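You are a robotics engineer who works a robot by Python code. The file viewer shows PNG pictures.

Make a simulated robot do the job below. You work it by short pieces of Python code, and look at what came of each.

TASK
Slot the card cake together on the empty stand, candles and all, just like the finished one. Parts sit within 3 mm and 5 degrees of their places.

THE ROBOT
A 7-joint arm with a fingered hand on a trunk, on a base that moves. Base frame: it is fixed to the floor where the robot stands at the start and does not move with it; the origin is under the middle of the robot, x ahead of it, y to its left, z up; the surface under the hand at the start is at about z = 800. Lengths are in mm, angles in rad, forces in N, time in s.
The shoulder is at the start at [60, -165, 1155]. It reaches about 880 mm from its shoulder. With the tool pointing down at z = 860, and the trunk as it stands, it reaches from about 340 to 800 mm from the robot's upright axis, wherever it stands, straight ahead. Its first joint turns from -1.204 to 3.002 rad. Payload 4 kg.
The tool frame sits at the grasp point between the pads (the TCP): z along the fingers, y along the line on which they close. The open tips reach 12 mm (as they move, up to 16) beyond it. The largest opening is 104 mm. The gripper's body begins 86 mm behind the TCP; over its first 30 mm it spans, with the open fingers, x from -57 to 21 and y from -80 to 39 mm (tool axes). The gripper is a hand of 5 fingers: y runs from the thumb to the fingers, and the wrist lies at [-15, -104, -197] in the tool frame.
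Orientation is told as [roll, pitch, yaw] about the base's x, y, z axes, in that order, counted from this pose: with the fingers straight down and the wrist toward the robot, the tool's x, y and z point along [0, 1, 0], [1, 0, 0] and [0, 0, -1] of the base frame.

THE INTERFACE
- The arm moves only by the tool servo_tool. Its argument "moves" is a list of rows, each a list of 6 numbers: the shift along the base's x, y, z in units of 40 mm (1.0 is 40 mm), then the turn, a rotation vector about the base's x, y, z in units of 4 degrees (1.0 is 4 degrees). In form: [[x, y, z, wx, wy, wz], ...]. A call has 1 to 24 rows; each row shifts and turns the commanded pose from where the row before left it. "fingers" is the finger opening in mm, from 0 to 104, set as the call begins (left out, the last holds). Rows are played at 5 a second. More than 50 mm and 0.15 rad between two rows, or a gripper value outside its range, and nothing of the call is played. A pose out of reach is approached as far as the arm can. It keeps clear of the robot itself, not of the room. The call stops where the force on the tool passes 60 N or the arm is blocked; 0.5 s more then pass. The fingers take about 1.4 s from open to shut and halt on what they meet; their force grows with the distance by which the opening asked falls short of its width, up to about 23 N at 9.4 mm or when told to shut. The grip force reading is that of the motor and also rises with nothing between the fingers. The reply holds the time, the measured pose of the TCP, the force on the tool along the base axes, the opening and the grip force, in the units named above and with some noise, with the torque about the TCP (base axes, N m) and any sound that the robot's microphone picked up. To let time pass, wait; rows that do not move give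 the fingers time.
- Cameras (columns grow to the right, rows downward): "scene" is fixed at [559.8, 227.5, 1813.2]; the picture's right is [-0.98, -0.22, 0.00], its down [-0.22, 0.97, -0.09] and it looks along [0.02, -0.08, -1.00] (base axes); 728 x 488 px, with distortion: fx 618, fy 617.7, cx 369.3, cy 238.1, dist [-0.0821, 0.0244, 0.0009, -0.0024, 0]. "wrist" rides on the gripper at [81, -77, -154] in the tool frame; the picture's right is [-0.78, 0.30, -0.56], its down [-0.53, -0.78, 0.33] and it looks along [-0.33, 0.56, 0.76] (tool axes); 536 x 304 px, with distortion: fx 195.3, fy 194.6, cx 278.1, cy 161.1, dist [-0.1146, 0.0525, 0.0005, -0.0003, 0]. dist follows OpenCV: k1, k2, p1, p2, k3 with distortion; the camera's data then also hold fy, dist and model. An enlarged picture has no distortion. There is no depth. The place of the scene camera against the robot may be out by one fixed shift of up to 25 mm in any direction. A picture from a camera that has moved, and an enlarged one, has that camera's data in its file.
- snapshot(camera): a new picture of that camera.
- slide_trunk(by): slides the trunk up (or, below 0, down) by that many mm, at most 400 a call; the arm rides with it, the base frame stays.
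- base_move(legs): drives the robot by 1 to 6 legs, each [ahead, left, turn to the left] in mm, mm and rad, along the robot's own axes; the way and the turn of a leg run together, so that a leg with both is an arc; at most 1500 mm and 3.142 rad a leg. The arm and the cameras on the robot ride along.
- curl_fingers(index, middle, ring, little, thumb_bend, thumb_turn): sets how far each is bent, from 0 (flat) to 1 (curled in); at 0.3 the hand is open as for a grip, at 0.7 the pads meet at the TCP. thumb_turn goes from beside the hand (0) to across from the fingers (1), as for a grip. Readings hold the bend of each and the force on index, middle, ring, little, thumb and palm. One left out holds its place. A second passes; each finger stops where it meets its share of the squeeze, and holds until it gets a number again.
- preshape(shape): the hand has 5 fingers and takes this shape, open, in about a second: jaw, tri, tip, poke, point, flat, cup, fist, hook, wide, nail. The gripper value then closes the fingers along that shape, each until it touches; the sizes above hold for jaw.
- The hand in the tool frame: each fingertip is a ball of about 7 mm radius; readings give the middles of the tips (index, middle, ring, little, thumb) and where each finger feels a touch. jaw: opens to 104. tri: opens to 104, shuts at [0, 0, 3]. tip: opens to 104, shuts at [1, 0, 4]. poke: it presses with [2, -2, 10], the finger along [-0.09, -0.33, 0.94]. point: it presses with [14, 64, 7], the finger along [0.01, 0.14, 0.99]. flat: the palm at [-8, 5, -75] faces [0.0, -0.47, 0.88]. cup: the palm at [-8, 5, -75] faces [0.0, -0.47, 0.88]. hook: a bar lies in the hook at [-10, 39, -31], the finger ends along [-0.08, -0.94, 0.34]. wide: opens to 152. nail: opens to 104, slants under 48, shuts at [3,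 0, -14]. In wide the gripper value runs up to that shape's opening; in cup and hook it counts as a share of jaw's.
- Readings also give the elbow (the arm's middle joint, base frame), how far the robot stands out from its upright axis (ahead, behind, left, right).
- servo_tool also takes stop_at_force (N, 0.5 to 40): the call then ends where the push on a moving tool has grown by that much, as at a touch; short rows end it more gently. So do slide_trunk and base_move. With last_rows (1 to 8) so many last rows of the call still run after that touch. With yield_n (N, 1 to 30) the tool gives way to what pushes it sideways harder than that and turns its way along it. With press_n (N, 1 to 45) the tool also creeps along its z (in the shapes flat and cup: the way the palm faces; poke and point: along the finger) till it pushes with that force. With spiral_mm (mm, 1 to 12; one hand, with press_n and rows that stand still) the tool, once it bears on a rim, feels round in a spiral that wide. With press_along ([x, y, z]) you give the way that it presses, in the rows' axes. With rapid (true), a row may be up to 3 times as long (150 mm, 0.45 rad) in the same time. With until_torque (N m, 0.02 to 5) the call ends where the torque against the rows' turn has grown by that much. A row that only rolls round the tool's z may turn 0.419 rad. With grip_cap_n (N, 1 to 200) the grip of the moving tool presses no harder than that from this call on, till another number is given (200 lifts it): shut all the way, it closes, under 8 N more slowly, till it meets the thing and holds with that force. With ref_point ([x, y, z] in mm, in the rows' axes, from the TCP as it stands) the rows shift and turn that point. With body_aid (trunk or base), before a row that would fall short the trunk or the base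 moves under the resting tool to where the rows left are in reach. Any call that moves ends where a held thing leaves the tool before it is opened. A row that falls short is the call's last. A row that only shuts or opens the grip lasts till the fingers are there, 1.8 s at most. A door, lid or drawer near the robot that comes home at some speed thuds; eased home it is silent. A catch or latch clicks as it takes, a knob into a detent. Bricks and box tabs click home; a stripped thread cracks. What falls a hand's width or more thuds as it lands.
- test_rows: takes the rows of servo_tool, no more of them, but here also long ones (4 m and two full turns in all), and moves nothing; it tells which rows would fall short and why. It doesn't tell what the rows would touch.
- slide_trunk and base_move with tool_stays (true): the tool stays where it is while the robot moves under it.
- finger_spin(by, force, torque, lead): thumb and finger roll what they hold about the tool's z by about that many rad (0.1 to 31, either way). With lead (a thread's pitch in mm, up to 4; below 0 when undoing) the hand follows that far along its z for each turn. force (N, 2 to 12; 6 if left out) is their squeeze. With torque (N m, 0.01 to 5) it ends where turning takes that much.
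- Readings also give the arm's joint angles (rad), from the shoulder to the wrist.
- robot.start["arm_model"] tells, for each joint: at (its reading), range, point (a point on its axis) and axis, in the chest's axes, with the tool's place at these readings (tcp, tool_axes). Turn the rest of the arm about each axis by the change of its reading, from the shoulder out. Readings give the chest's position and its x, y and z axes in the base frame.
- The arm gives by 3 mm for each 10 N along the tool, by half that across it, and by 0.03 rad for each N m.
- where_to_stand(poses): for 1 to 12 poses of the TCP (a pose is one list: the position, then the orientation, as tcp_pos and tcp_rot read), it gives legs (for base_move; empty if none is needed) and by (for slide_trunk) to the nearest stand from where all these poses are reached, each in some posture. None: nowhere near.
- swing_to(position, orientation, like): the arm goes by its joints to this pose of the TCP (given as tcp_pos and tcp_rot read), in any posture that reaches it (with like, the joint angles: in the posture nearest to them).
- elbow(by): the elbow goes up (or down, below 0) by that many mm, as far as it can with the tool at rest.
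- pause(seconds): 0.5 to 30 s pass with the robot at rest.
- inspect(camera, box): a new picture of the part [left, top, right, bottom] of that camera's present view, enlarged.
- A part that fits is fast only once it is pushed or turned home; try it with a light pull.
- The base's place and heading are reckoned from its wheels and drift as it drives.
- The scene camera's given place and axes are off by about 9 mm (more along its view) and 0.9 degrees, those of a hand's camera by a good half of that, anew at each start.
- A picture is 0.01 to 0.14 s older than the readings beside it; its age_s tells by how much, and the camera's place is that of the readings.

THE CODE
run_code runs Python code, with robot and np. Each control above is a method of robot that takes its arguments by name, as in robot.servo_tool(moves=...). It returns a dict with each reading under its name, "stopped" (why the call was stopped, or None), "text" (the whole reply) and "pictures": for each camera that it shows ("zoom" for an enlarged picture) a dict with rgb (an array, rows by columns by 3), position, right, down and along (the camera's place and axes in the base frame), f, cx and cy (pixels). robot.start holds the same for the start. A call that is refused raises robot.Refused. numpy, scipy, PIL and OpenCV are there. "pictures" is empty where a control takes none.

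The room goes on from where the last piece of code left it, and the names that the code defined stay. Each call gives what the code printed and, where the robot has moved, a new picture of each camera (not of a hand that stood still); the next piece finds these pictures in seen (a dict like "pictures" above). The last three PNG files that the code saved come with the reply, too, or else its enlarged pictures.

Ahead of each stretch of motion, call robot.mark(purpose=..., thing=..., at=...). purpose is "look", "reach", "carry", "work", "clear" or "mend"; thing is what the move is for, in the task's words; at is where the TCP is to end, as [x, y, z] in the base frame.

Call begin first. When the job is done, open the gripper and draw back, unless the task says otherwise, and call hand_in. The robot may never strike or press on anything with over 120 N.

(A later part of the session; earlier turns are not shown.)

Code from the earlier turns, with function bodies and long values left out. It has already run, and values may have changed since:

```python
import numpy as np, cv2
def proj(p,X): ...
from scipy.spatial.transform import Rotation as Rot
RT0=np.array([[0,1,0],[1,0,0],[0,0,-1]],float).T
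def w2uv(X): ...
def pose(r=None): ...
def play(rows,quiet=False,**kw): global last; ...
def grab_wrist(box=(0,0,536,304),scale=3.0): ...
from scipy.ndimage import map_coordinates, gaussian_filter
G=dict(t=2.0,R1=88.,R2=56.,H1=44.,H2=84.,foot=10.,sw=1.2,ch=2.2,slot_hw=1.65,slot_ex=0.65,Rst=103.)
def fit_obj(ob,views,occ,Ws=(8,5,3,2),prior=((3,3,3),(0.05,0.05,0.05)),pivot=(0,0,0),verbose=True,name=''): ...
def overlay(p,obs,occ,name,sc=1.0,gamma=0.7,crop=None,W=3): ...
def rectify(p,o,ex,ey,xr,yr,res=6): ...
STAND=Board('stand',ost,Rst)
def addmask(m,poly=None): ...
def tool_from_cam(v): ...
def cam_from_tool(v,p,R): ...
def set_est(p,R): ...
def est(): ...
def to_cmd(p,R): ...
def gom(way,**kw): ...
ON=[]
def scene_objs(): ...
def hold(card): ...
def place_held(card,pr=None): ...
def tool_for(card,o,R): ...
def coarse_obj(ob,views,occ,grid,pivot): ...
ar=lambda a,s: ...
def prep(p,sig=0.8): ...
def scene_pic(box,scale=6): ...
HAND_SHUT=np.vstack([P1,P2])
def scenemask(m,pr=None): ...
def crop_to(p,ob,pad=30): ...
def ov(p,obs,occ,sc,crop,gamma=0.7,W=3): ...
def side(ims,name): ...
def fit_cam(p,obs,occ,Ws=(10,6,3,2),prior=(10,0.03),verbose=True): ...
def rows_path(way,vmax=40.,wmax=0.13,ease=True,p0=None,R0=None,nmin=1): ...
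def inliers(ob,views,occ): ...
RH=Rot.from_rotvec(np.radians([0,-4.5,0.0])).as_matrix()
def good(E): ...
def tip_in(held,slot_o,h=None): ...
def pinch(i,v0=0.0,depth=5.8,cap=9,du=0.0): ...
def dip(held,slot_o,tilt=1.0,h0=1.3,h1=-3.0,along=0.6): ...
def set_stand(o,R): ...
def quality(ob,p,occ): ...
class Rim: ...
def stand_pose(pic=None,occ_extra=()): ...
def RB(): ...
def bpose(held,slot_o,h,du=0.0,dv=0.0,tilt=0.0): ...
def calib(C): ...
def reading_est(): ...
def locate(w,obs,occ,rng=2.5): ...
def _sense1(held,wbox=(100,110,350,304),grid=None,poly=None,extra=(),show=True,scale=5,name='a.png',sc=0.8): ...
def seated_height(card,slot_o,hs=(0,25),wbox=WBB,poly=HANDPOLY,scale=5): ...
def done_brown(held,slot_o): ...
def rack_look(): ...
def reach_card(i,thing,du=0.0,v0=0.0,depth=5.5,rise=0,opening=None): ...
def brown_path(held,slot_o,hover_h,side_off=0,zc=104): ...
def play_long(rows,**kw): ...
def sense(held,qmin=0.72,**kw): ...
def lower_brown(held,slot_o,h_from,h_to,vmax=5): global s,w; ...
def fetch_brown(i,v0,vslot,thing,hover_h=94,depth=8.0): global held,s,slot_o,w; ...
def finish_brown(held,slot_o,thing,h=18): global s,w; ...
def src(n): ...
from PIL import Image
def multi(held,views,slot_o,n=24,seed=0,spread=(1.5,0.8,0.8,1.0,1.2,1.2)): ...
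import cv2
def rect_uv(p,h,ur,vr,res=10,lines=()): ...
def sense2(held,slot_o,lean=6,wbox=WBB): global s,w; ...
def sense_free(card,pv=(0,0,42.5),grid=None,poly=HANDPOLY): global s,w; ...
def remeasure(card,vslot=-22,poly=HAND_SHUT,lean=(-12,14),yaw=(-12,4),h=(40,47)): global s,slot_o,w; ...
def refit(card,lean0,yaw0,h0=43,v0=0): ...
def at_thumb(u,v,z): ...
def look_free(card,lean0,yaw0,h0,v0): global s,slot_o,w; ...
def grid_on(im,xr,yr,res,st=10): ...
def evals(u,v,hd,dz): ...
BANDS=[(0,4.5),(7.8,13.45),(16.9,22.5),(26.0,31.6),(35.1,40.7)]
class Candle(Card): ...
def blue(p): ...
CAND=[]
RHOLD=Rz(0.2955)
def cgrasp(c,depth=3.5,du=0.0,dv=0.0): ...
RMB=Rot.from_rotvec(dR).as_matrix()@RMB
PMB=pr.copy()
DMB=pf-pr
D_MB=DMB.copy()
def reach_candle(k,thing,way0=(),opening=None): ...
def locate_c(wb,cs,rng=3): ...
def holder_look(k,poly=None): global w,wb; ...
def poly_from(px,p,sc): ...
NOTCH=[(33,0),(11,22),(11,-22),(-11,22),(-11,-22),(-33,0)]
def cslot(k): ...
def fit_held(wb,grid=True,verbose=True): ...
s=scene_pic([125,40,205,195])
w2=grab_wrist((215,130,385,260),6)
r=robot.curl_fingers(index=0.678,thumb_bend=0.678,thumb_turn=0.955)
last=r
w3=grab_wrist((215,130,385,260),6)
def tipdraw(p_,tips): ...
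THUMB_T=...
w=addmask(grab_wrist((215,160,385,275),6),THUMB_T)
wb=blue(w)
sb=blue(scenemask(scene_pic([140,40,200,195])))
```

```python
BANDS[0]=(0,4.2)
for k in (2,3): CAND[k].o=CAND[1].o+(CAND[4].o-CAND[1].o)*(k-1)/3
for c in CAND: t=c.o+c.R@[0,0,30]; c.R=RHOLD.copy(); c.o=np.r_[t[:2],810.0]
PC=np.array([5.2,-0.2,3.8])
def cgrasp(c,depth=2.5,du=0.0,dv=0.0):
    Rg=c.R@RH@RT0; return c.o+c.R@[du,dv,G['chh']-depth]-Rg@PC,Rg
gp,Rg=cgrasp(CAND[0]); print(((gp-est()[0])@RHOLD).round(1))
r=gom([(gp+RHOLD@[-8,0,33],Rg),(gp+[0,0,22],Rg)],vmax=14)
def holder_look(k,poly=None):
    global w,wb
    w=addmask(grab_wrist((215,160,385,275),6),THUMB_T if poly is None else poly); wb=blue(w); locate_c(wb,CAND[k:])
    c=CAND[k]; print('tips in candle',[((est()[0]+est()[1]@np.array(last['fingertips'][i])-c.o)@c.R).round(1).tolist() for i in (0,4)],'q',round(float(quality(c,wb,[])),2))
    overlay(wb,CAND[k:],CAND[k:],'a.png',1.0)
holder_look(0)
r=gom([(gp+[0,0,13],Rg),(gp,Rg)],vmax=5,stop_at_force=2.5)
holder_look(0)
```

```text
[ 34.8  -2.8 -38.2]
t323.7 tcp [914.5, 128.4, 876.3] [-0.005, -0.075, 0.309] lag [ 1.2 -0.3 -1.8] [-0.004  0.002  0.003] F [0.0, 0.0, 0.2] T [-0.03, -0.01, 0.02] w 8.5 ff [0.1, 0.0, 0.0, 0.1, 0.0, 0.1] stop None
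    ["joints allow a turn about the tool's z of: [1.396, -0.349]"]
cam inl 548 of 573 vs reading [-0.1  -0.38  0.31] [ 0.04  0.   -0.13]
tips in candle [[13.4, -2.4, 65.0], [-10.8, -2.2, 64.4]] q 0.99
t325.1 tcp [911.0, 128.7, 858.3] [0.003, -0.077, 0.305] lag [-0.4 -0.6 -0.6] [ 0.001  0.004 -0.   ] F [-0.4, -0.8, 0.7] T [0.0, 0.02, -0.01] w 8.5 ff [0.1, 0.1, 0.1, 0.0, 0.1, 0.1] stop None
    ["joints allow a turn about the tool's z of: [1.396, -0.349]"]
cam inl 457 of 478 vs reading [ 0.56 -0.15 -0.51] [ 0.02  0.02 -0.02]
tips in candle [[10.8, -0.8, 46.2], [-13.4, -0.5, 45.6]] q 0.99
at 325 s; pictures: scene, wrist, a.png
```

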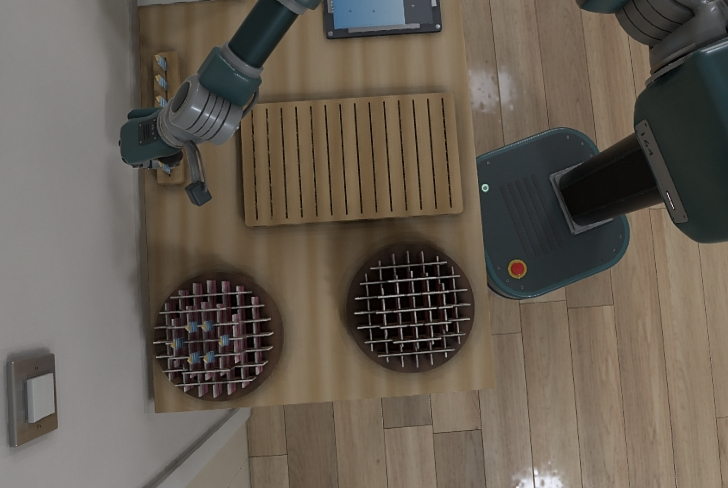

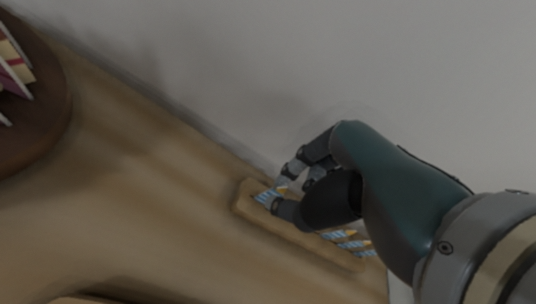

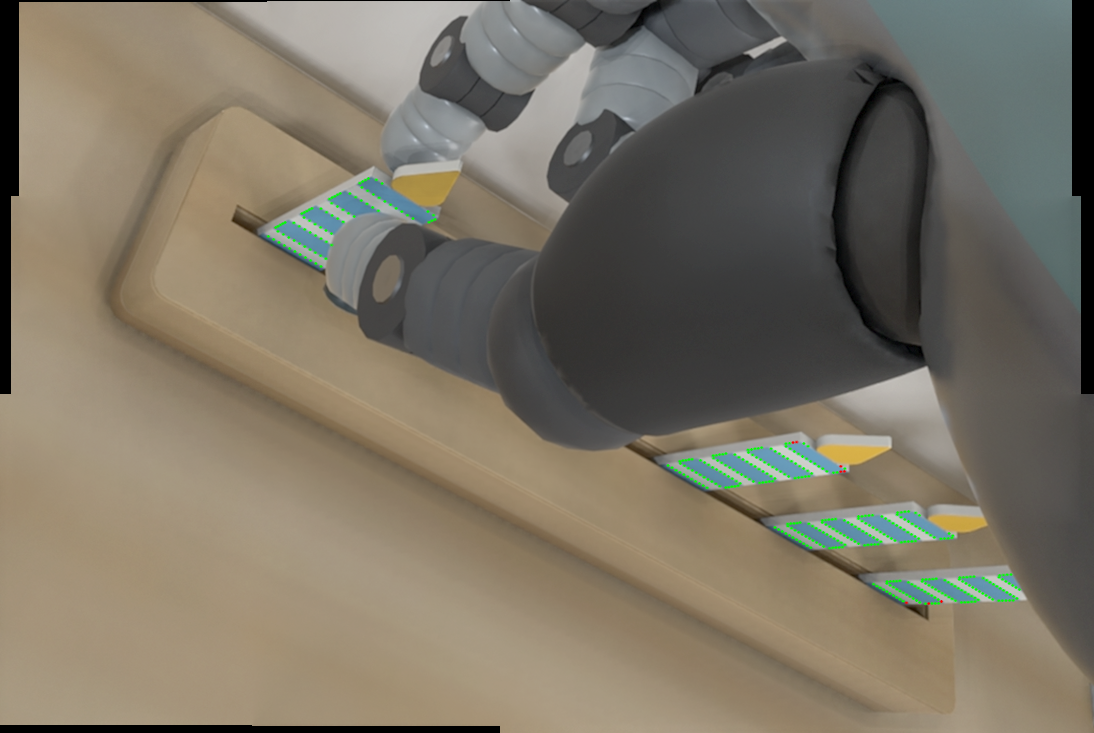

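```python
def curl(**kw):
    global last
    r=robot.curl_fingers(**kw); last=r; print(r['clock'],'tips',r['fingertips'][0],r['fingertips'][4],'bend',r['bend'],'ff',r['finger forces'],'w',r['width'],r.get('touch'),r.get('mean force')); return r
r=curl(index=0.703,thumb_bend=0.708,thumb_turn=0.945)
w=grab_wrist((215,160,385,275),6); Image.fromarray((255*(w['rgb']/255.)**0.7).astype(np.uint8)).save('a.png')
```

```text
326.4 tips [5.7, 8.0, 3.4] [7.0, -10.1, 4.0] bend [0.69, 0.93, 0.95, 0.96, 0.7, 0.98] ff [0.0, 0.0, 0.0, 0.0, 0.1, 0.1] w 2.9 None [0.22, 0.03, -0.07]
at 326 s; pictures: scene, wrist, a.png
```

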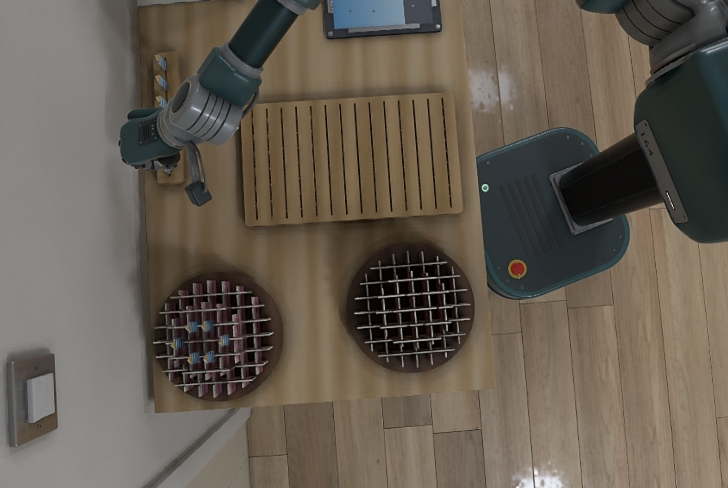

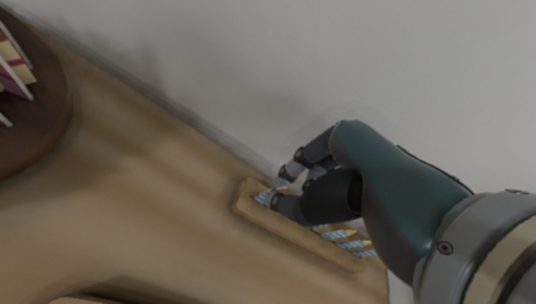

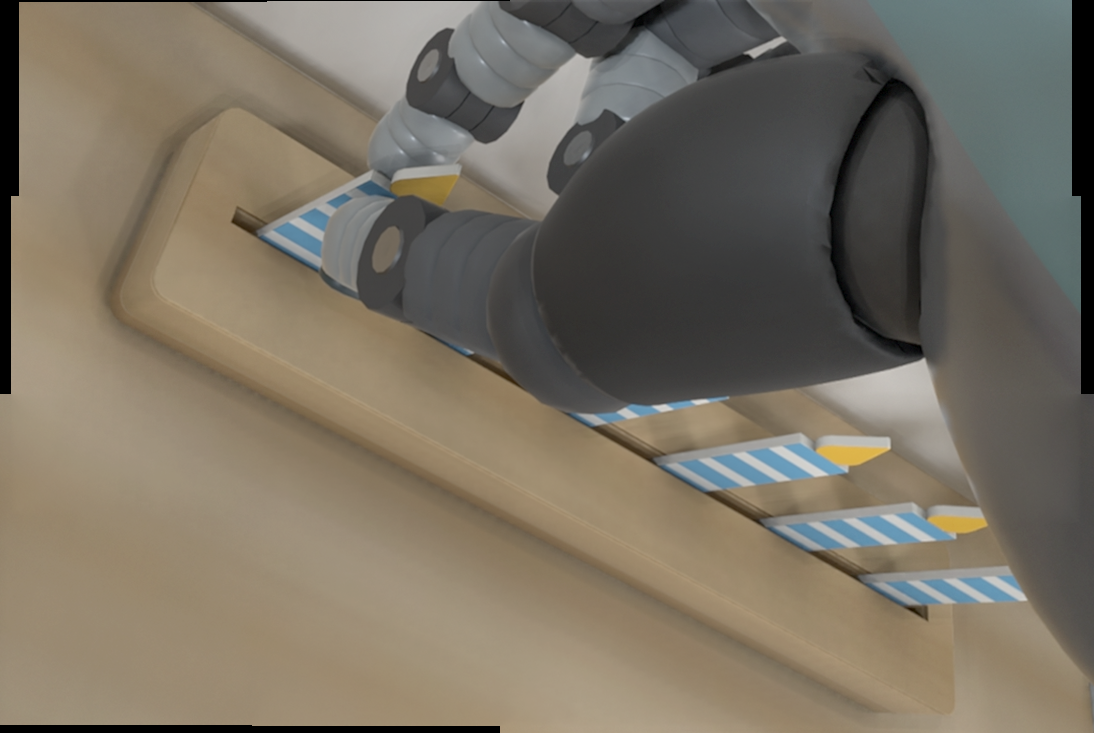

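```python
r=curl(index=0.707,thumb_bend=0.735,thumb_turn=0.957)
w=grab_wrist((215,160,385,275),6); Image.fromarray((255*(w['rgb']/255.)**0.7).astype(np.uint8)).save('a.png')
```

```text
327.5 tips [6.5, 9.1, 5.6] [7.5, -5.2, 1.9] bend [0.67, 0.93, 0.95, 0.96, 0.72, 0.99] ff [1.5, 0.0, 0.0, 0.0, 1.5, 0.1] w 0.0 [[5.9, 2.8, 3.8], None, None, None, [7.0, 0.9, 3.1]] [-0.19, 0.0, 0.04]
at 328 s; pictures: scene, wrist, a.png
```

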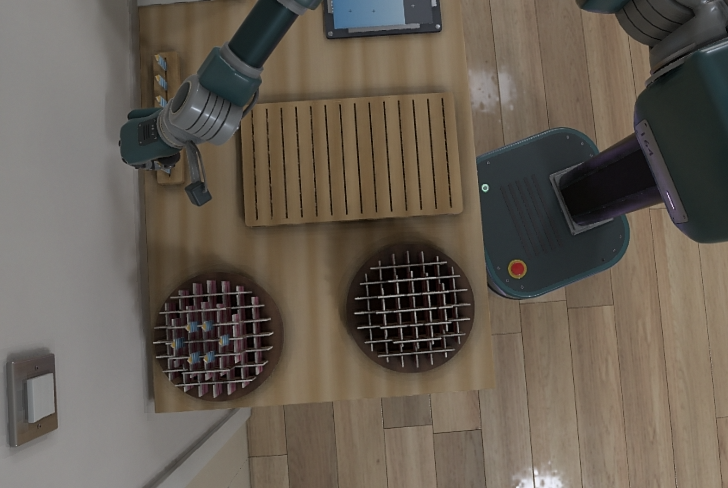

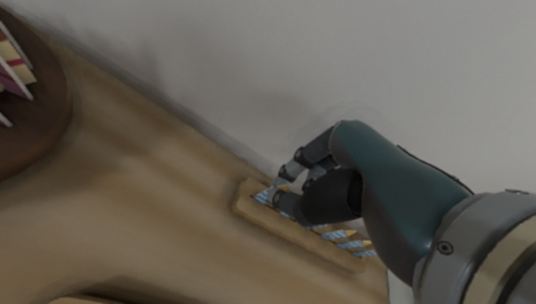

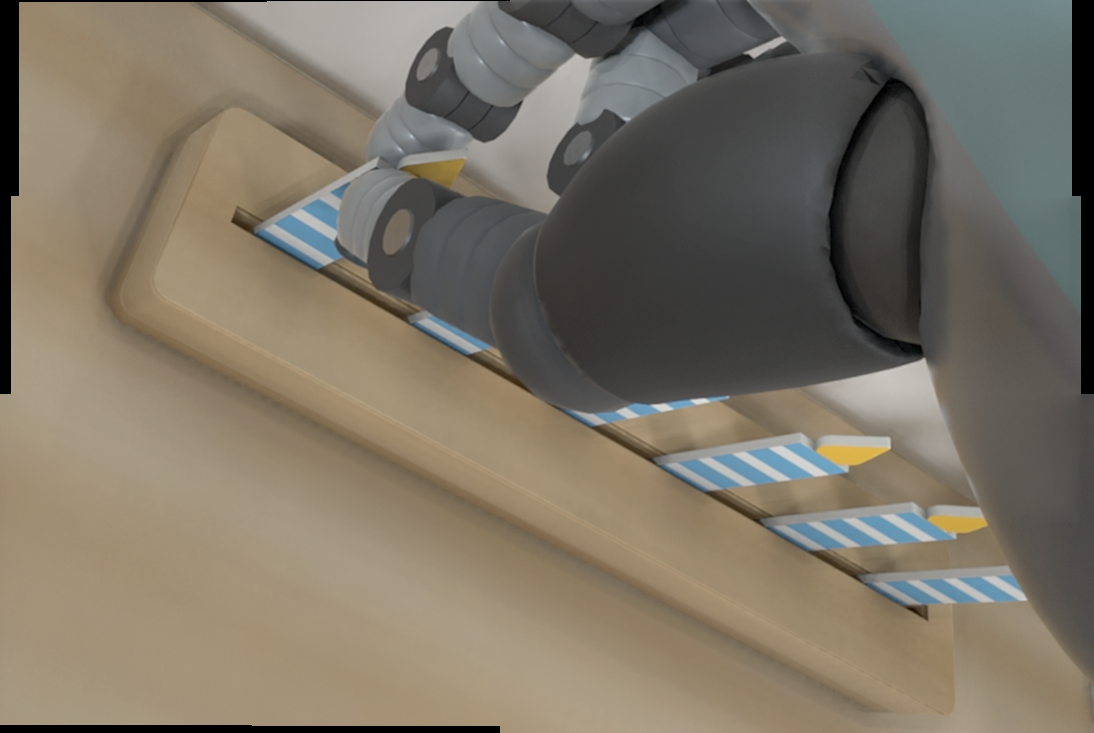

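```python
THUMB_S=poly_from([(333,245),(335,200),(348,172),(372,150),(368,130),(400,90),(410,40),(460,0),(2400,0),(2400,1500),(1094,690),(920,365),(740,398),(600,420),(555,410),(490,350),(410,305),(368,285),(335,262)],w,1.0)
w=addmask(w,THUMB_S); wb=blue(w); locate_c(wb,CAND[1:])
held=CAND[0]; held.o=held.o.copy(); hold(held); held.zmin=None
robot.mark(purpose='carry',thing='first candle',at=(tool_for(held,cslot(0)+[0,0,5],STAND.R)[0]-D_MB).tolist())
r=play([[0,0,k/40,0,0,0] for k in (2,3,4,5,5)]); print(r['fingertips'])
w=addmask(grab_wrist((215,160,385,275),6),THUMB_S); wb=blue(w); locate_c(wb,CAND[1:]); place_held(held)
overlay(wb,CAND[1:],[],'a.png',1.2)
```

```text
cam inl 401 of 424 vs reading [ 0.49  0.18 -0.24] [ 0.02  0.01 -0.04]
t329.0 tcp [912.6, 128.6, 878.8] [0.004, -0.076, 0.304] lag [ 1.2 -0.7  0.9] [ 0.002  0.005 -0.001] F [0.1, -0.1, -0.1] T [0.0, -0.02, 0.02] w 0.0 ff [1.7, 0.0, 0.1, 0.0, 1.7, 0.0] stop None
    ['touch: [[6.8, 3.6, 4.3], -, -, -, [6.7, 1.8, 3.2]]', "joints allow a turn about the tool's z of: [1.396, -0.349]"]
[[6.2, 10.4, 4.8], [-8.7, -3.3, -47.3], [-24.8, -6.8, -54.7], [-36.4, -8.4, -62.2], [6.8, -4.1, 2.0]]
cam inl 514 of 552 vs reading [-0.76 -0.58 -1.74] [-0.03  0.02  0.14]
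at 329 s; pictures: scene, wrist, a.png
```

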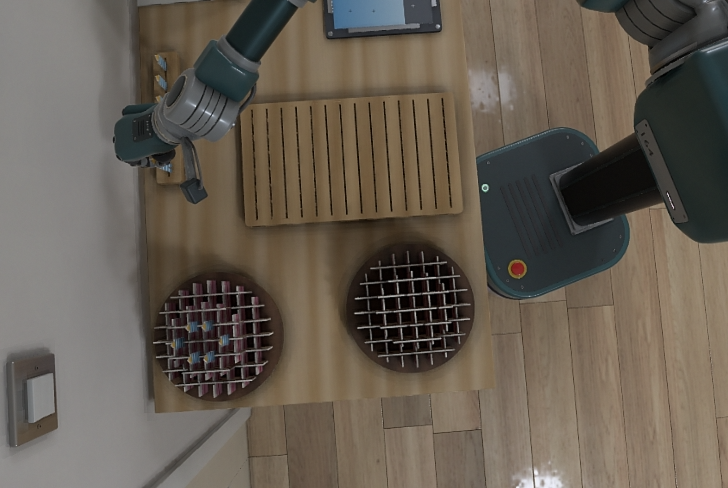

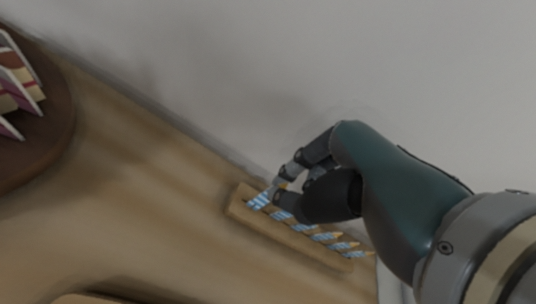

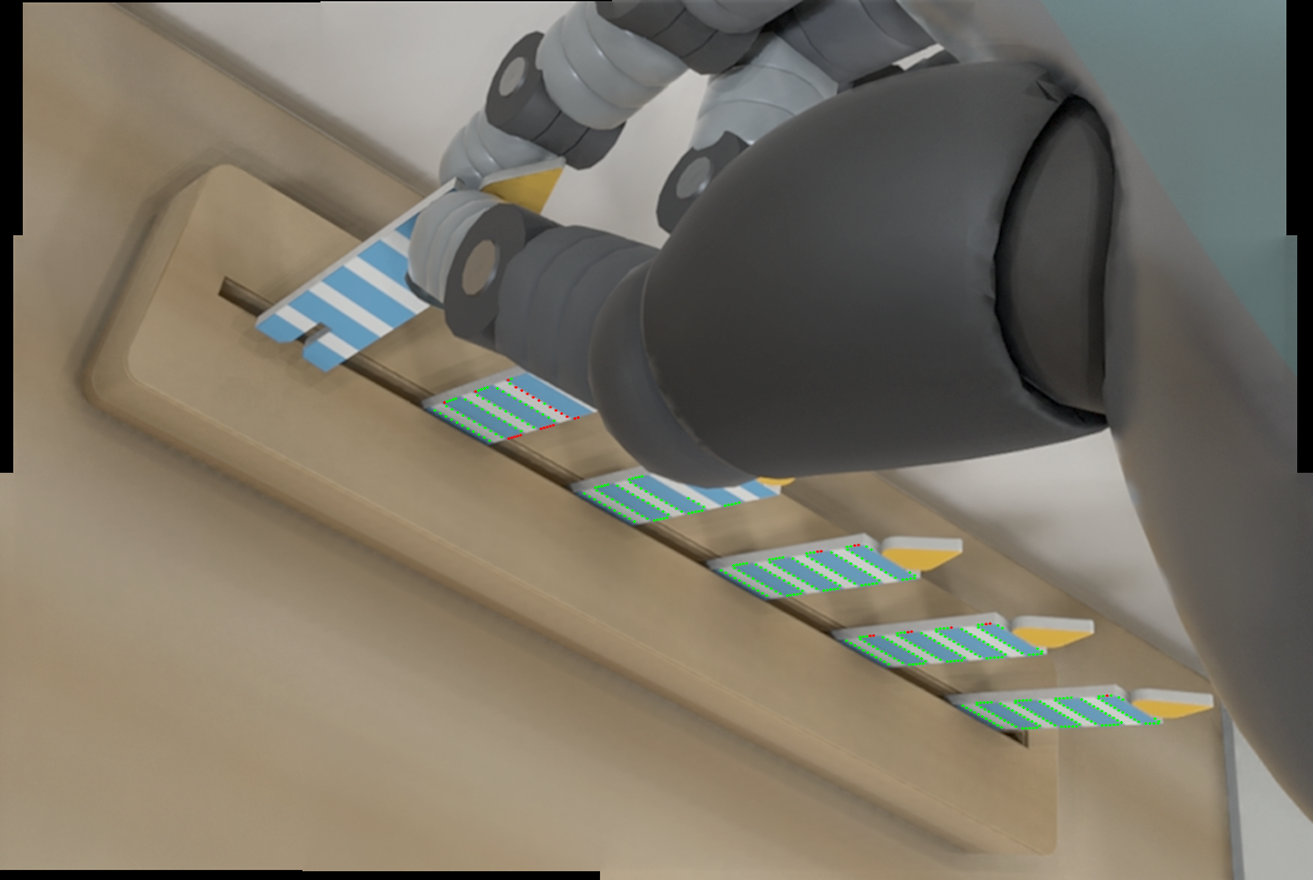

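```python
def blue(p):
    q={k:v for k,v in p.items() if not k.startswith('gr') and k not in('g','g0','valid')}; prep(q)
    im=p['rgb'].astype(np.float32); b=(im[...,2]-im[...,0])/(im.mean(2)+25)
    q['g']=gaussian_filter(np.maximum(np.clip(b-0.06,0.0,0.6)*160,np.clip(-b-0.45,0,0.6)*160),0.8); return q
_cs0=Candle.samples
def _cs(s,cam,step=1.2):
    A=_cs0(s,cam,step); c=(cam-s.o)@s.R; sx=1. if c[0]>0 else -1.; H=G['chh']; B=[]
    for sg in (1,-1):
        a=np.array([sg*4.45,H+4.2]); b=np.array([0,H+14.5]); e=(b-a)/np.linalg.norm(b-a); n=np.array([-sg*e[1],-abs(e[0])])
        for t in np.linspace(0.08,0.85,10): q=a+(b-a)*t; B.append([sx,*q,0,*e,0,*n,1])
    return np.vstack([A,B])
Candle.samples=_cs
THUMB_S=poly_from([(402,275),(404,225),(425,195),(465,184),(500,197),(530,205),(565,218),(650,235),(660,180),(720,130),(760,0),(2900,0),(2900,1800),(1313,830),(1105,438),(890,474),(720,494),(660,485),(588,405),(490,358),(442,338),(435,312),(408,298)],w,1.2)
w=addmask(w,THUMB_S); wb=blue(w); cam_from_tool(wb,*est())
def pinch_frame():
    a,b=np.array(last['fingertips'][0]),np.array(last['fingertips'][4]); n=(a-b)/np.linalg.norm(a-b); z=-np.array([0,0,1.]); z-=n*(z@n); z/=np.linalg.norm(z)
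    return (a+b)/2,np.c_[n,np.cross(z,n),z]
def fit_held(wb,depth=2.3,init=True):
    p,R=est()
    if init:
        m,Rp=pinch_frame(); held.R=R@Rp; held.o=p+R@m-held.R@[0,0,48-depth]
    pv=np.array([0,0,48-depth]); d=coarse_obj(held,[wb],[],[ar(1,0.5),ar(2,0.5),[0],ar(5,1),ar(6,0.75),ar(6,6)],pv); print(d[0].round(1),end=' ')
    fit_obj(held,[wb],[],Ws=(4,3,2,2),pivot=pv,prior=((0.8,1.5,0.35),(0.1,0.1,0.1)),name='held')
    hold(held); m,_=pinch_frame(); print(' pinch centre in candle',((p+R@m-held.o)@held.R).round(2),'rot',np.degrees(Rot.from_matrix(RT0@held.hR).as_rotvec()).round(2)); held.q=quality(held,wb,[])
fit_held(wb)
overlay(wb,[held],[],'a.png',2.0,crop=(350,180,1100,720))
Image.fromarray(grid_on(rectify(wb,held.o-held.R[:,0],-held.R[:,1],held.R[:,2],(-14,14),(-6,30),24),(-14,14),(-6,30),24,2)).save('b.png')
```

```text
[ 0.  -1.   0.   1.   3.8  0. ] held inl ['95/95'] d [ 0.98 -0.7  -0.87] [-0.29  0.15 -0.39]
 pinch centre in candle [-0.99  1.69 46.56] rot [ 0.96 14.81 -2.8 ]
at 329 s; pictures: a.png, b.png
```

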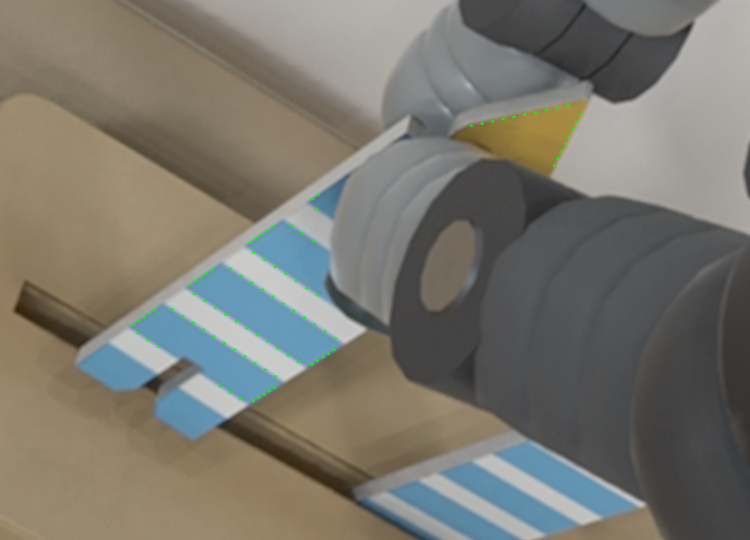

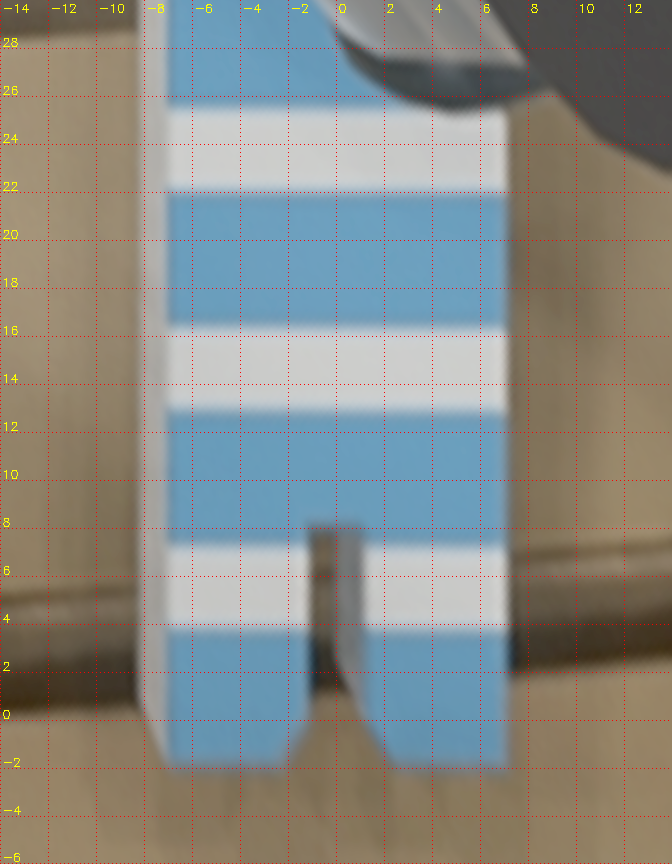

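```python
def _cs(s,cam,step=1.2):
    A=_cs0(s,cam,step); c=(cam-s.o)@s.R; sx=1. if c[0]>0 else -1.; H=G['chh']; B=[]
    for sg in (1,-1):
        a=np.array([sg*4.45,H+4.2]); b=np.array([0,H+14.5]); e=(b-a)/np.linalg.norm(b-a); n=np.array([-sg*e[1],-abs(e[0])])
        for t in np.linspace(0.08,0.85,10): q=a+(b-a)*t; B.append([sx,*q,0,*e,0,*n,1])
        for y in np.arange(2.2,6.3,1.0): B.append([sx,sg*y,3.7,0,1,0,0,0,-1,1]); B.append([sx,sg*max(y,3.1),-1.95,0,1,0,0,0,1,1])
        for z in np.arange(-1.2,3.1,0.84): B.append([sx,sg*7,z,0,0,1,0,-sg,0,1])
        for z in np.arange(0.7,3.1,0.8): B.append([sx,sg*1.15,z,0,0,1,0,sg,0,1])
    B=np.array(B,float)
    if s.zmin is not None: B=B[((B[:,:3]@s.R.T+s.o)[:,2]>s.zmin+1.0)]
    return np.vstack([A,B])
Candle.samples=_cs; Candle.rects=lambda s:[(7,-2,G['chh']),(3.5,G['chh'],G['chh']+11)]
fit_held(wb,init=False)
INDEX_S=poly_from([(432,200),(435,150),(478,105),(482,50),(540,0),(560,-250),(1000,-250),(1000,100),(660,240),(520,210)],w,1.2)
def handmask(w,polys):
    mk=np.zeros(w['rgb'].shape[:2],bool)
    for P in polys: mk|=addmask(w,P)['mask']
    w['mask']=mk; return w
DONE=[]
def cpose(k,h,du=0.,dv=0.): return tool_for(held,cslot(k)+STAND.R@[du,dv,h],STAND.R)
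def carry_candle(k,hover=25):
    p,R=est(); pt,Rt=cpose(k,hover); Rm=lambda f:Rot.from_rotvec(Rot.from_matrix(Rt@R.T).as_rotvec()*f).as_matrix()@R
    p1=p+RHOLD@[-14,0,34]; p3=pt+STAND.R@[0,-55,14]; p2=(p1+p3)/2; p2[2]=p3[2]-12
    way=[(p1,Rm(0.1)),(p2,Rm(0.6)),(p3,Rt),(pt+STAND.R@[0,-10,8],Rt),(pt,Rt)]
    rows=rows_path([to_cmd(*x) for x in way],36,0.1); t=robot.test_rows(moves=rows)['text']; assert 'every row' in t,t
    r=play(rows); print(len(rows),r['joint angles'],r['fingertips'][0],r['fingertips'][4])
def cake_look(k,init=False,free=False,stand=False,fit=True):
    global w,wb,s
    if stand:
        set_est(*reading_est()); s=stand_pose()
    w=handmask(grab_wrist((150,110,340,304),6),[THUMB_S,INDEX_S,HAND_SHUT]); place_held(held,reading_est())
    locate(w,[STAND]+ON,scene_objs()+DONE+[held])
    if free:
        q=dict(w); p0,R0=reading_est(); fit_cam(q,[STAND]+ON,scene_objs()+DONE+[held],Ws=(3,2,2),prior=(5,0.01)); pf,Rf=tool_from_cam(q); print('free',((pf-p0)@STAND.R).round(2),np.degrees(Rot.from_matrix(Rf@R0.T).as_rotvec()@STAND.R).round(3))
    place_held(held); wb=blue(addmask(dict(w),THUMB_S))
    if fit: fit_held(wb,init=init)
    E=[((held.o+held.R@[0,0,z]-cslot(k))@STAND.R-[0,0,z]) for z in (-2,8,48)]
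    print('off (u,v,h) at bottom, slit end, top:',np.round(E,2).tolist(),'rot',np.degrees(Rot.from_matrix(STAND.R.T@held.R).as_rotvec()).round(1),'q',round(float(held.q),2))
    cr=crop_to(w,held,130); side([ov(w,ON,scene_objs()+DONE+[held],1.4,cr),ov(wb,[held],[],1.4,cr)],'a.png'); return np.array(E)
carry_candle(0); E=cake_look(0,free=True,stand=True)
```

```text
[-0.5  0.5  0.   0.  -0.8  0. ] held inl ['131/135'] d [ 0.48 -0.49 -0.01] [-0.03  0.69 -0.03]
 pinch centre in candle [-0.97  1.68 46.56] rot [ 0.92 14.75 -2.82]
t332.6 tcp [508.9, 270.4, 963.6] [-0.025, -0.263, 0.369] lag [-1.  -1.6 -1.7] [ 0.004 -0.002  0.002] F [0.0, 0.1, -0.7] T [0.0, 0.01, 0.02] w 0.0 ff [1.8, 0.0, 0.1, 0.1, 1.7, 0.0] stop None
    ['touch: [[7.1, 4.5, 4.1], -, -, -, [6.9, 3.3, 3.3]]', "joints allow a turn about the tool's z of: [4.538, -1.396]"]
15 [1.901, 0.143, -1.937, 2.079, -2.18, 1.679, -0.944] [6.2, 10.4, 4.8] [6.8, -4.1, 2.0]
stand moved since start [2.67 0.07 0.  ] [ 0.    0.   -0.86] rim n 126
cam inl 872 of 1189 vs reading [1.38 1.65 0.26] [-0.18  0.01 -0.1 ]
cam n 1163 of 1188 med 0.44 d [-0.13  0.37 -0.12] [-0.002 -0.001 -0.   ]
free [1.37 1.8  0.3 ] [-0.286  0.007 -0.112]
[0.  0.5 0.  0.  0.8 0. ] held inl ['128/137'] d [ 0.11 -0.3   0.04] [ 0.09 -0.24 -0.27]
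 pinch centre in candle [-1.1   1.48 46.51] rot [ 0.99 15.27 -3.09]
off (u,v,h) at bottom, slit end, top: [[2.52, 5.46, 24.59], [2.54, 5.48, 24.59], [2.62, 5.54, 24.59]] rot [-0.1  0.1 -0.4] q 0.93
at 333 s; pictures: scene, wrist, a.png
```

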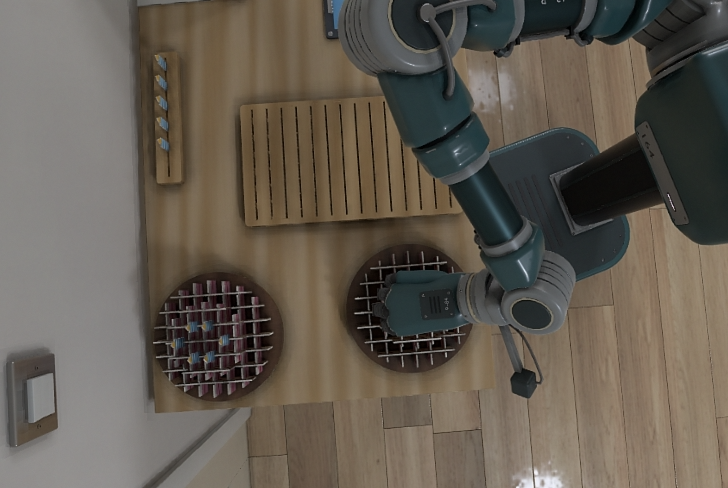

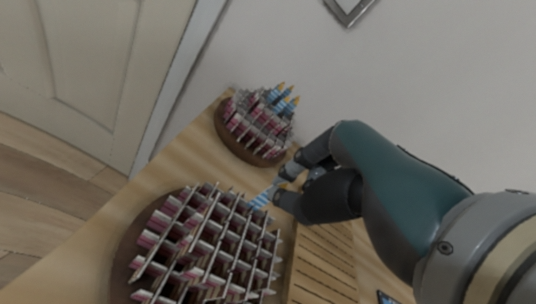

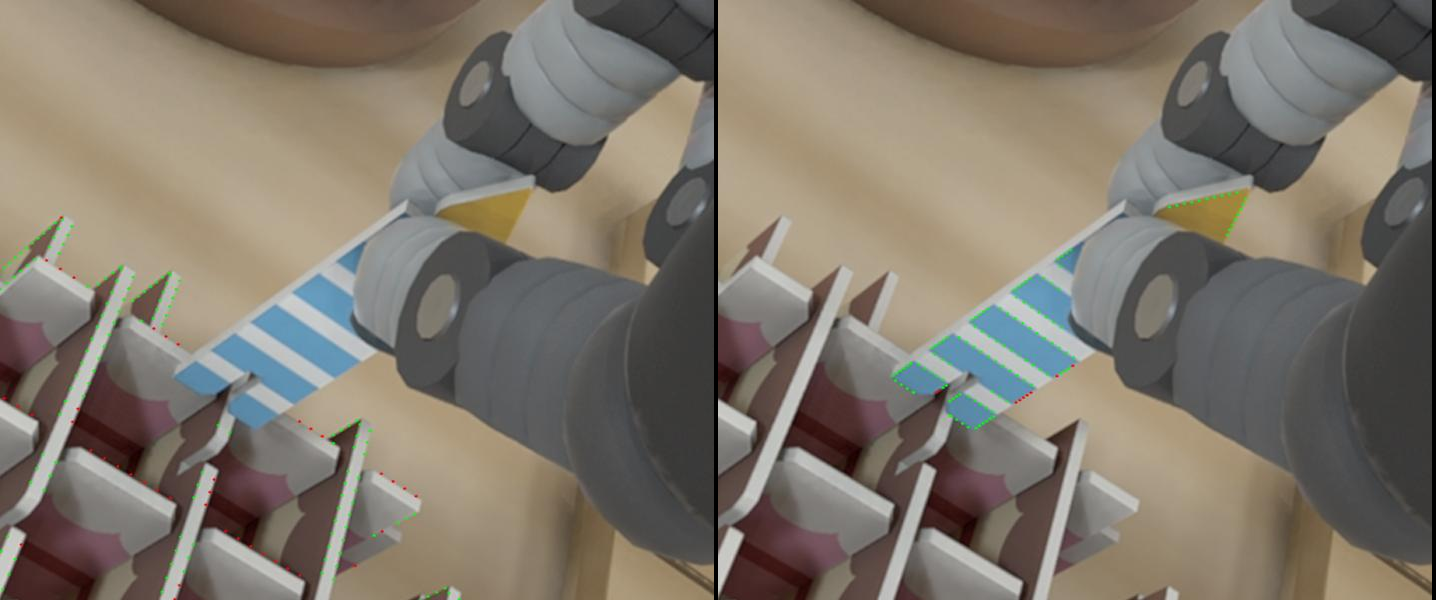

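```python
REG={'holder':(RMB.copy(),PMB.copy(),DMB.copy())}
q=dict(w); fit_cam(q,[STAND]+ON,scene_objs()+[held],Ws=(2,2),prior=(5,0.01),verbose=False); pf,Rf=tool_from_cam(q); pr,Rr=pose()
REG['cake']=(Rf@Rr.T,pr.copy(),pf-pr)
def use(reg):
    global RMB,PMB,DMB,D_MB
    RMB,PMB,DMB=[a.copy() for a in REG[reg]]; D_MB=DMB.copy()
def cmd_in(reg,p,R):
    Rm,Pm,Dm=REG[reg]; return Rm.T@(np.asarray(p,float)-Dm-Pm)+Pm,Rm.T@R
use('cake')
r=gom([cpose(0,21)],vmax=3,wmax=0.03,stop_at_force=2.5); E=cake_look(0)
```

```text
t333.7 tcp [509.3, 264.3, 961.4] [-0.021, -0.264, 0.377] lag [ 0.1 -1.6 -0.2] [ 0.005 -0.     0.005] F [-0.1, -1.0, 0.6] T [-0.01, -0.01, 0.0] w 0.0 ff [1.7, 0.0, 0.0, 0.0, 1.7, 0.0] stop None
    ['touch: [[7.1, 4.3, 4.1], -, -, -, [6.5, 2.9, 2.7]]', "joints allow a turn about the tool's z of: [4.538, -1.571]"]
cam inl 907 of 1183 vs reading [-0.46  0.18 -0.26] [-0.01  0.05  0.05]
[-0.5  0.5  0.   0.   0.   0. ] held inl ['130/137'] d [ 0.44 -0.47  0.07] [-0.    0.    0.04]
 pinch centre in candle [-1.04  1.44 46.44] rot [ 0.99 15.27 -3.05]
off (u,v,h) at bottom, slit end, top: [[0.42, 0.03, 22.27], [0.44, 0.03, 22.27], [0.52, 0.02, 22.27]] rot [0.  0.1 0.2] q 0.95
at 334 s; pictures: scene, wrist, a.png
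```

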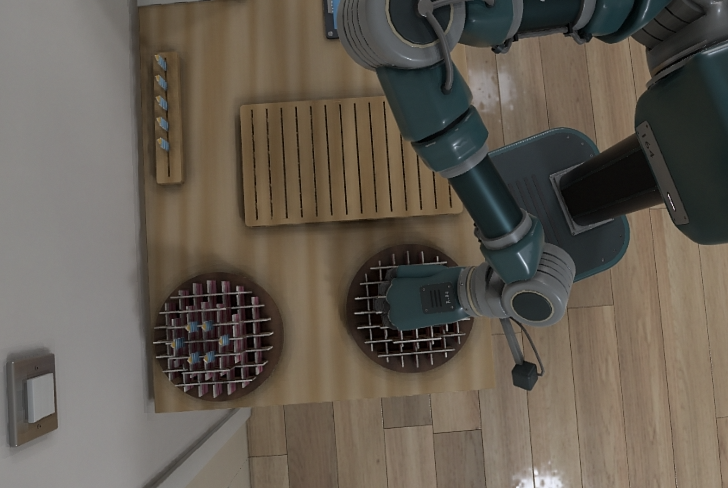

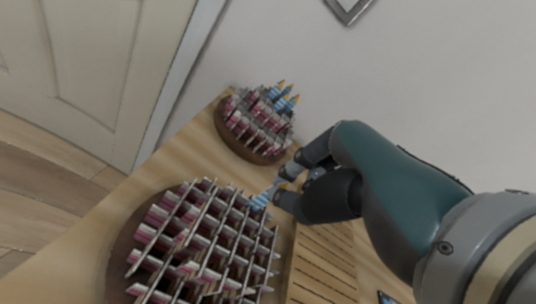

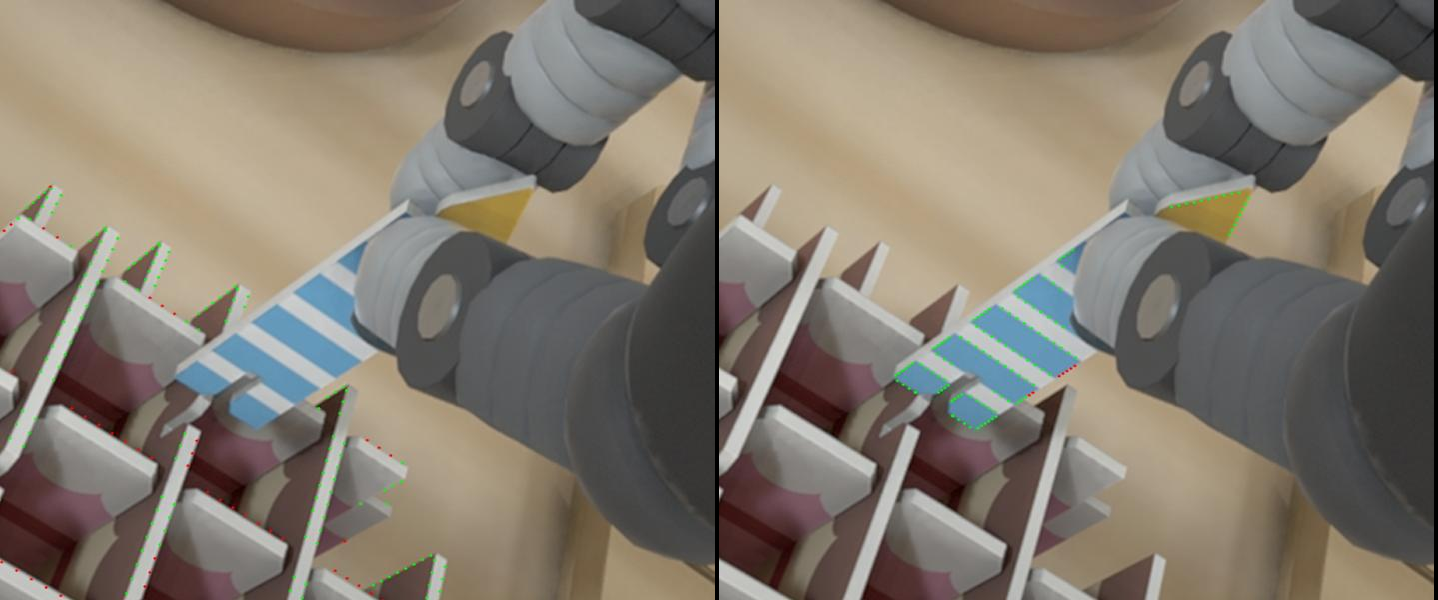

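```python
def cslot(k):
    u,v=NOTCH[k]; c=min([c for c in ON if c.kind=='B'],key=lambda c:abs(((c.o-STAND.o)@STAND.R)[1]-v))
    t=c.o+c.R@[0,u,81]; return np.r_[t[:2],STAND.o[2]+69]
print([((cslot(k)-STAND.o)@STAND.R).round(2).tolist() for k in range(6)])
r=gom([cpose(0,19.5),cpose(0,10.5)],vmax=2.5,wmax=0.02,stop_at_force=2.5); print(r['fingertips'][0],r['fingertips'][4])
if r['stopped']: set_est(*reading_est())
held.zmin=908.; E=cake_look(0)
```

```text
[[33.13, -0.25, 69.0], [11.16, 21.84, 69.0], [11.13, -22.27, 69.0], [-10.84, 21.97, 69.0], [-10.87, -22.19, 69.0], [-32.87, 0.1, 69.0]]
t335.2 tcp [508.6, 264.5, 948.6] [-0.022, -0.263, 0.368] lag [-0.2 -1.1 -1.3] [ 0.004  0.002 -0.   ] F [0.4, 0.1, -0.4] T [-0.02, 0.0, 0.02] w 0.0 ff [1.7, 0.0, 0.0, 0.0, 1.7, 0.0] stop None
    ['touch: [[7.4, 4.2, 3.9], -, -, -, [7.2, 3.2, 2.7]]', "joints allow a turn about the tool's z of: [4.538, -1.571]"]
[6.2, 10.4, 4.8] [6.8, -4.1, 2.0]
cam inl 907 of 1177 vs reading [-0.91 -0.99  0.38] [0.01 0.08 0.09]
[-0.5  0.5  0.   0.  -0.8  0. ] held inl ['97/97'] d [ 0.04 -0.25  0.5 ] [-0.06  0.71 -0.24]
 pinch centre in candle [-0.58  1.19 45.94] rot [ 0.9  15.23 -3.29]
off (u,v,h) at bottom, slit end, top: [[-1.22, -0.39, 10.6], [-1.19, -0.38, 10.6], [-1.07, -0.32, 10.6]] rot [-0.1  0.2 -0.5] q 1.0
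at 335 s; pictures: scene, wrist, a.png
```

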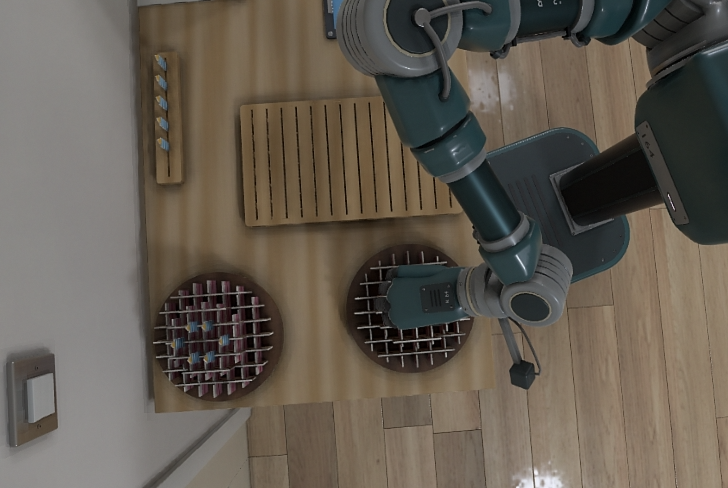

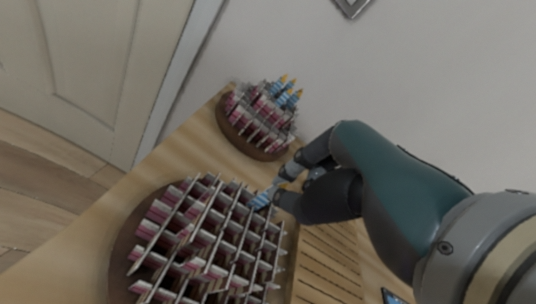

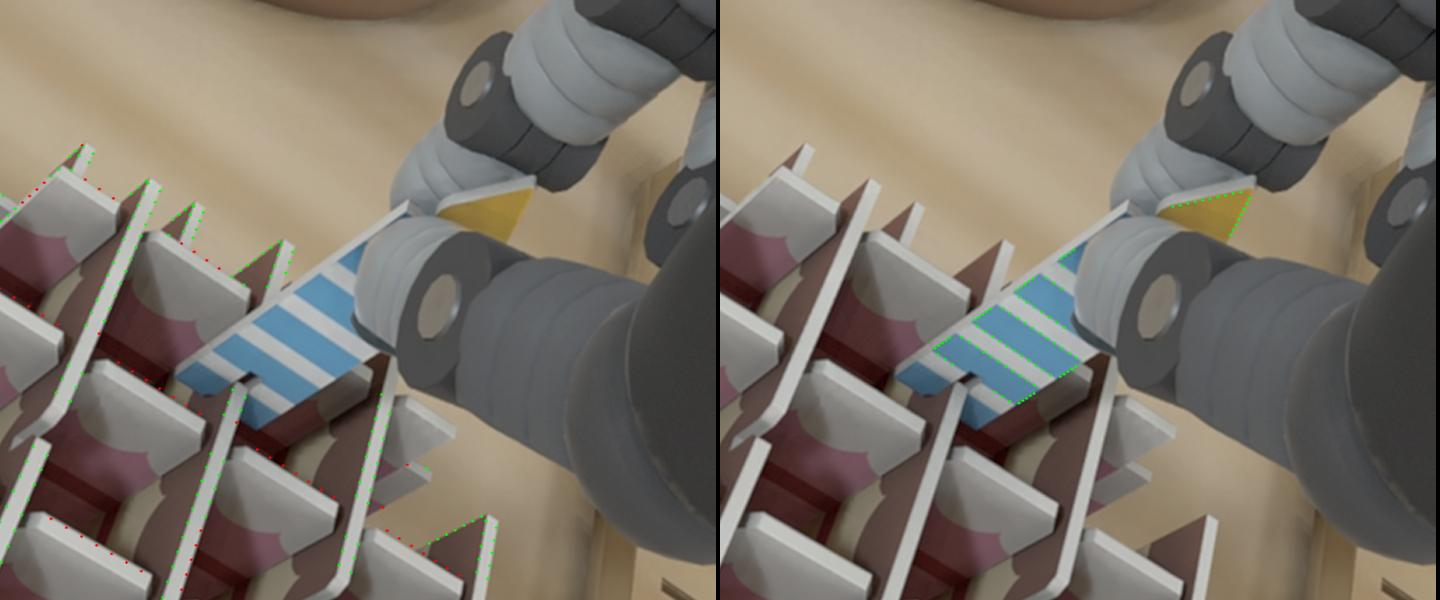

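```python
r=gom([cpose(0,9.3,du=-0.1),cpose(0,2.2,du=-0.1)],vmax=2.0,wmax=0.02,stop_at_force=2.5); print(r['fingertips'][0],r['fingertips'][4])
if r['stopped']: set_est(*reading_est())
E=cake_look(0)
```

```text
t336.9 tcp [509.0, 265.8, 940.5] [-0.023, -0.267, 0.378] lag [-0.7 -0.3 -1. ] [0.002 0.001 0.001] F [-0.5, 1.1, -1.5] T [0.01, -0.02, 0.01] w 0.0 ff [1.7, 0.0, 0.1, 0.1, 1.6, 0.1] stop None
    ['touch: [[7.0, 3.5, 2.9], -, -, -, [7.2, 3.5, 3.5]]', "joints allow a turn about the tool's z of: [4.538, -1.571]"]
[6.2, 10.4, 4.8] [6.8, -4.1, 2.0]
cam inl 870 of 1135 vs reading [-0.39 -1.43  0.72] [ 0.08 -0.02  0.06]
[-0.5  0.5  0.   0.   0.   0. ] held inl ['70/70'] d [ 0.4  -0.46  0.1 ] [-0.45 -0.06 -0.19]
 pinch centre in candle [-0.48  1.14 45.85] rot [ 0.43 15.18 -3.42]
off (u,v,h) at bottom, slit end, top: [[0.29, -0.01, 2.97], [0.25, 0.08, 2.97], [0.08, 0.43, 2.96]] rot [-0.5 -0.2 -0.2] q 1.0
at 337 s; pictures: scene, wrist, a.png
```

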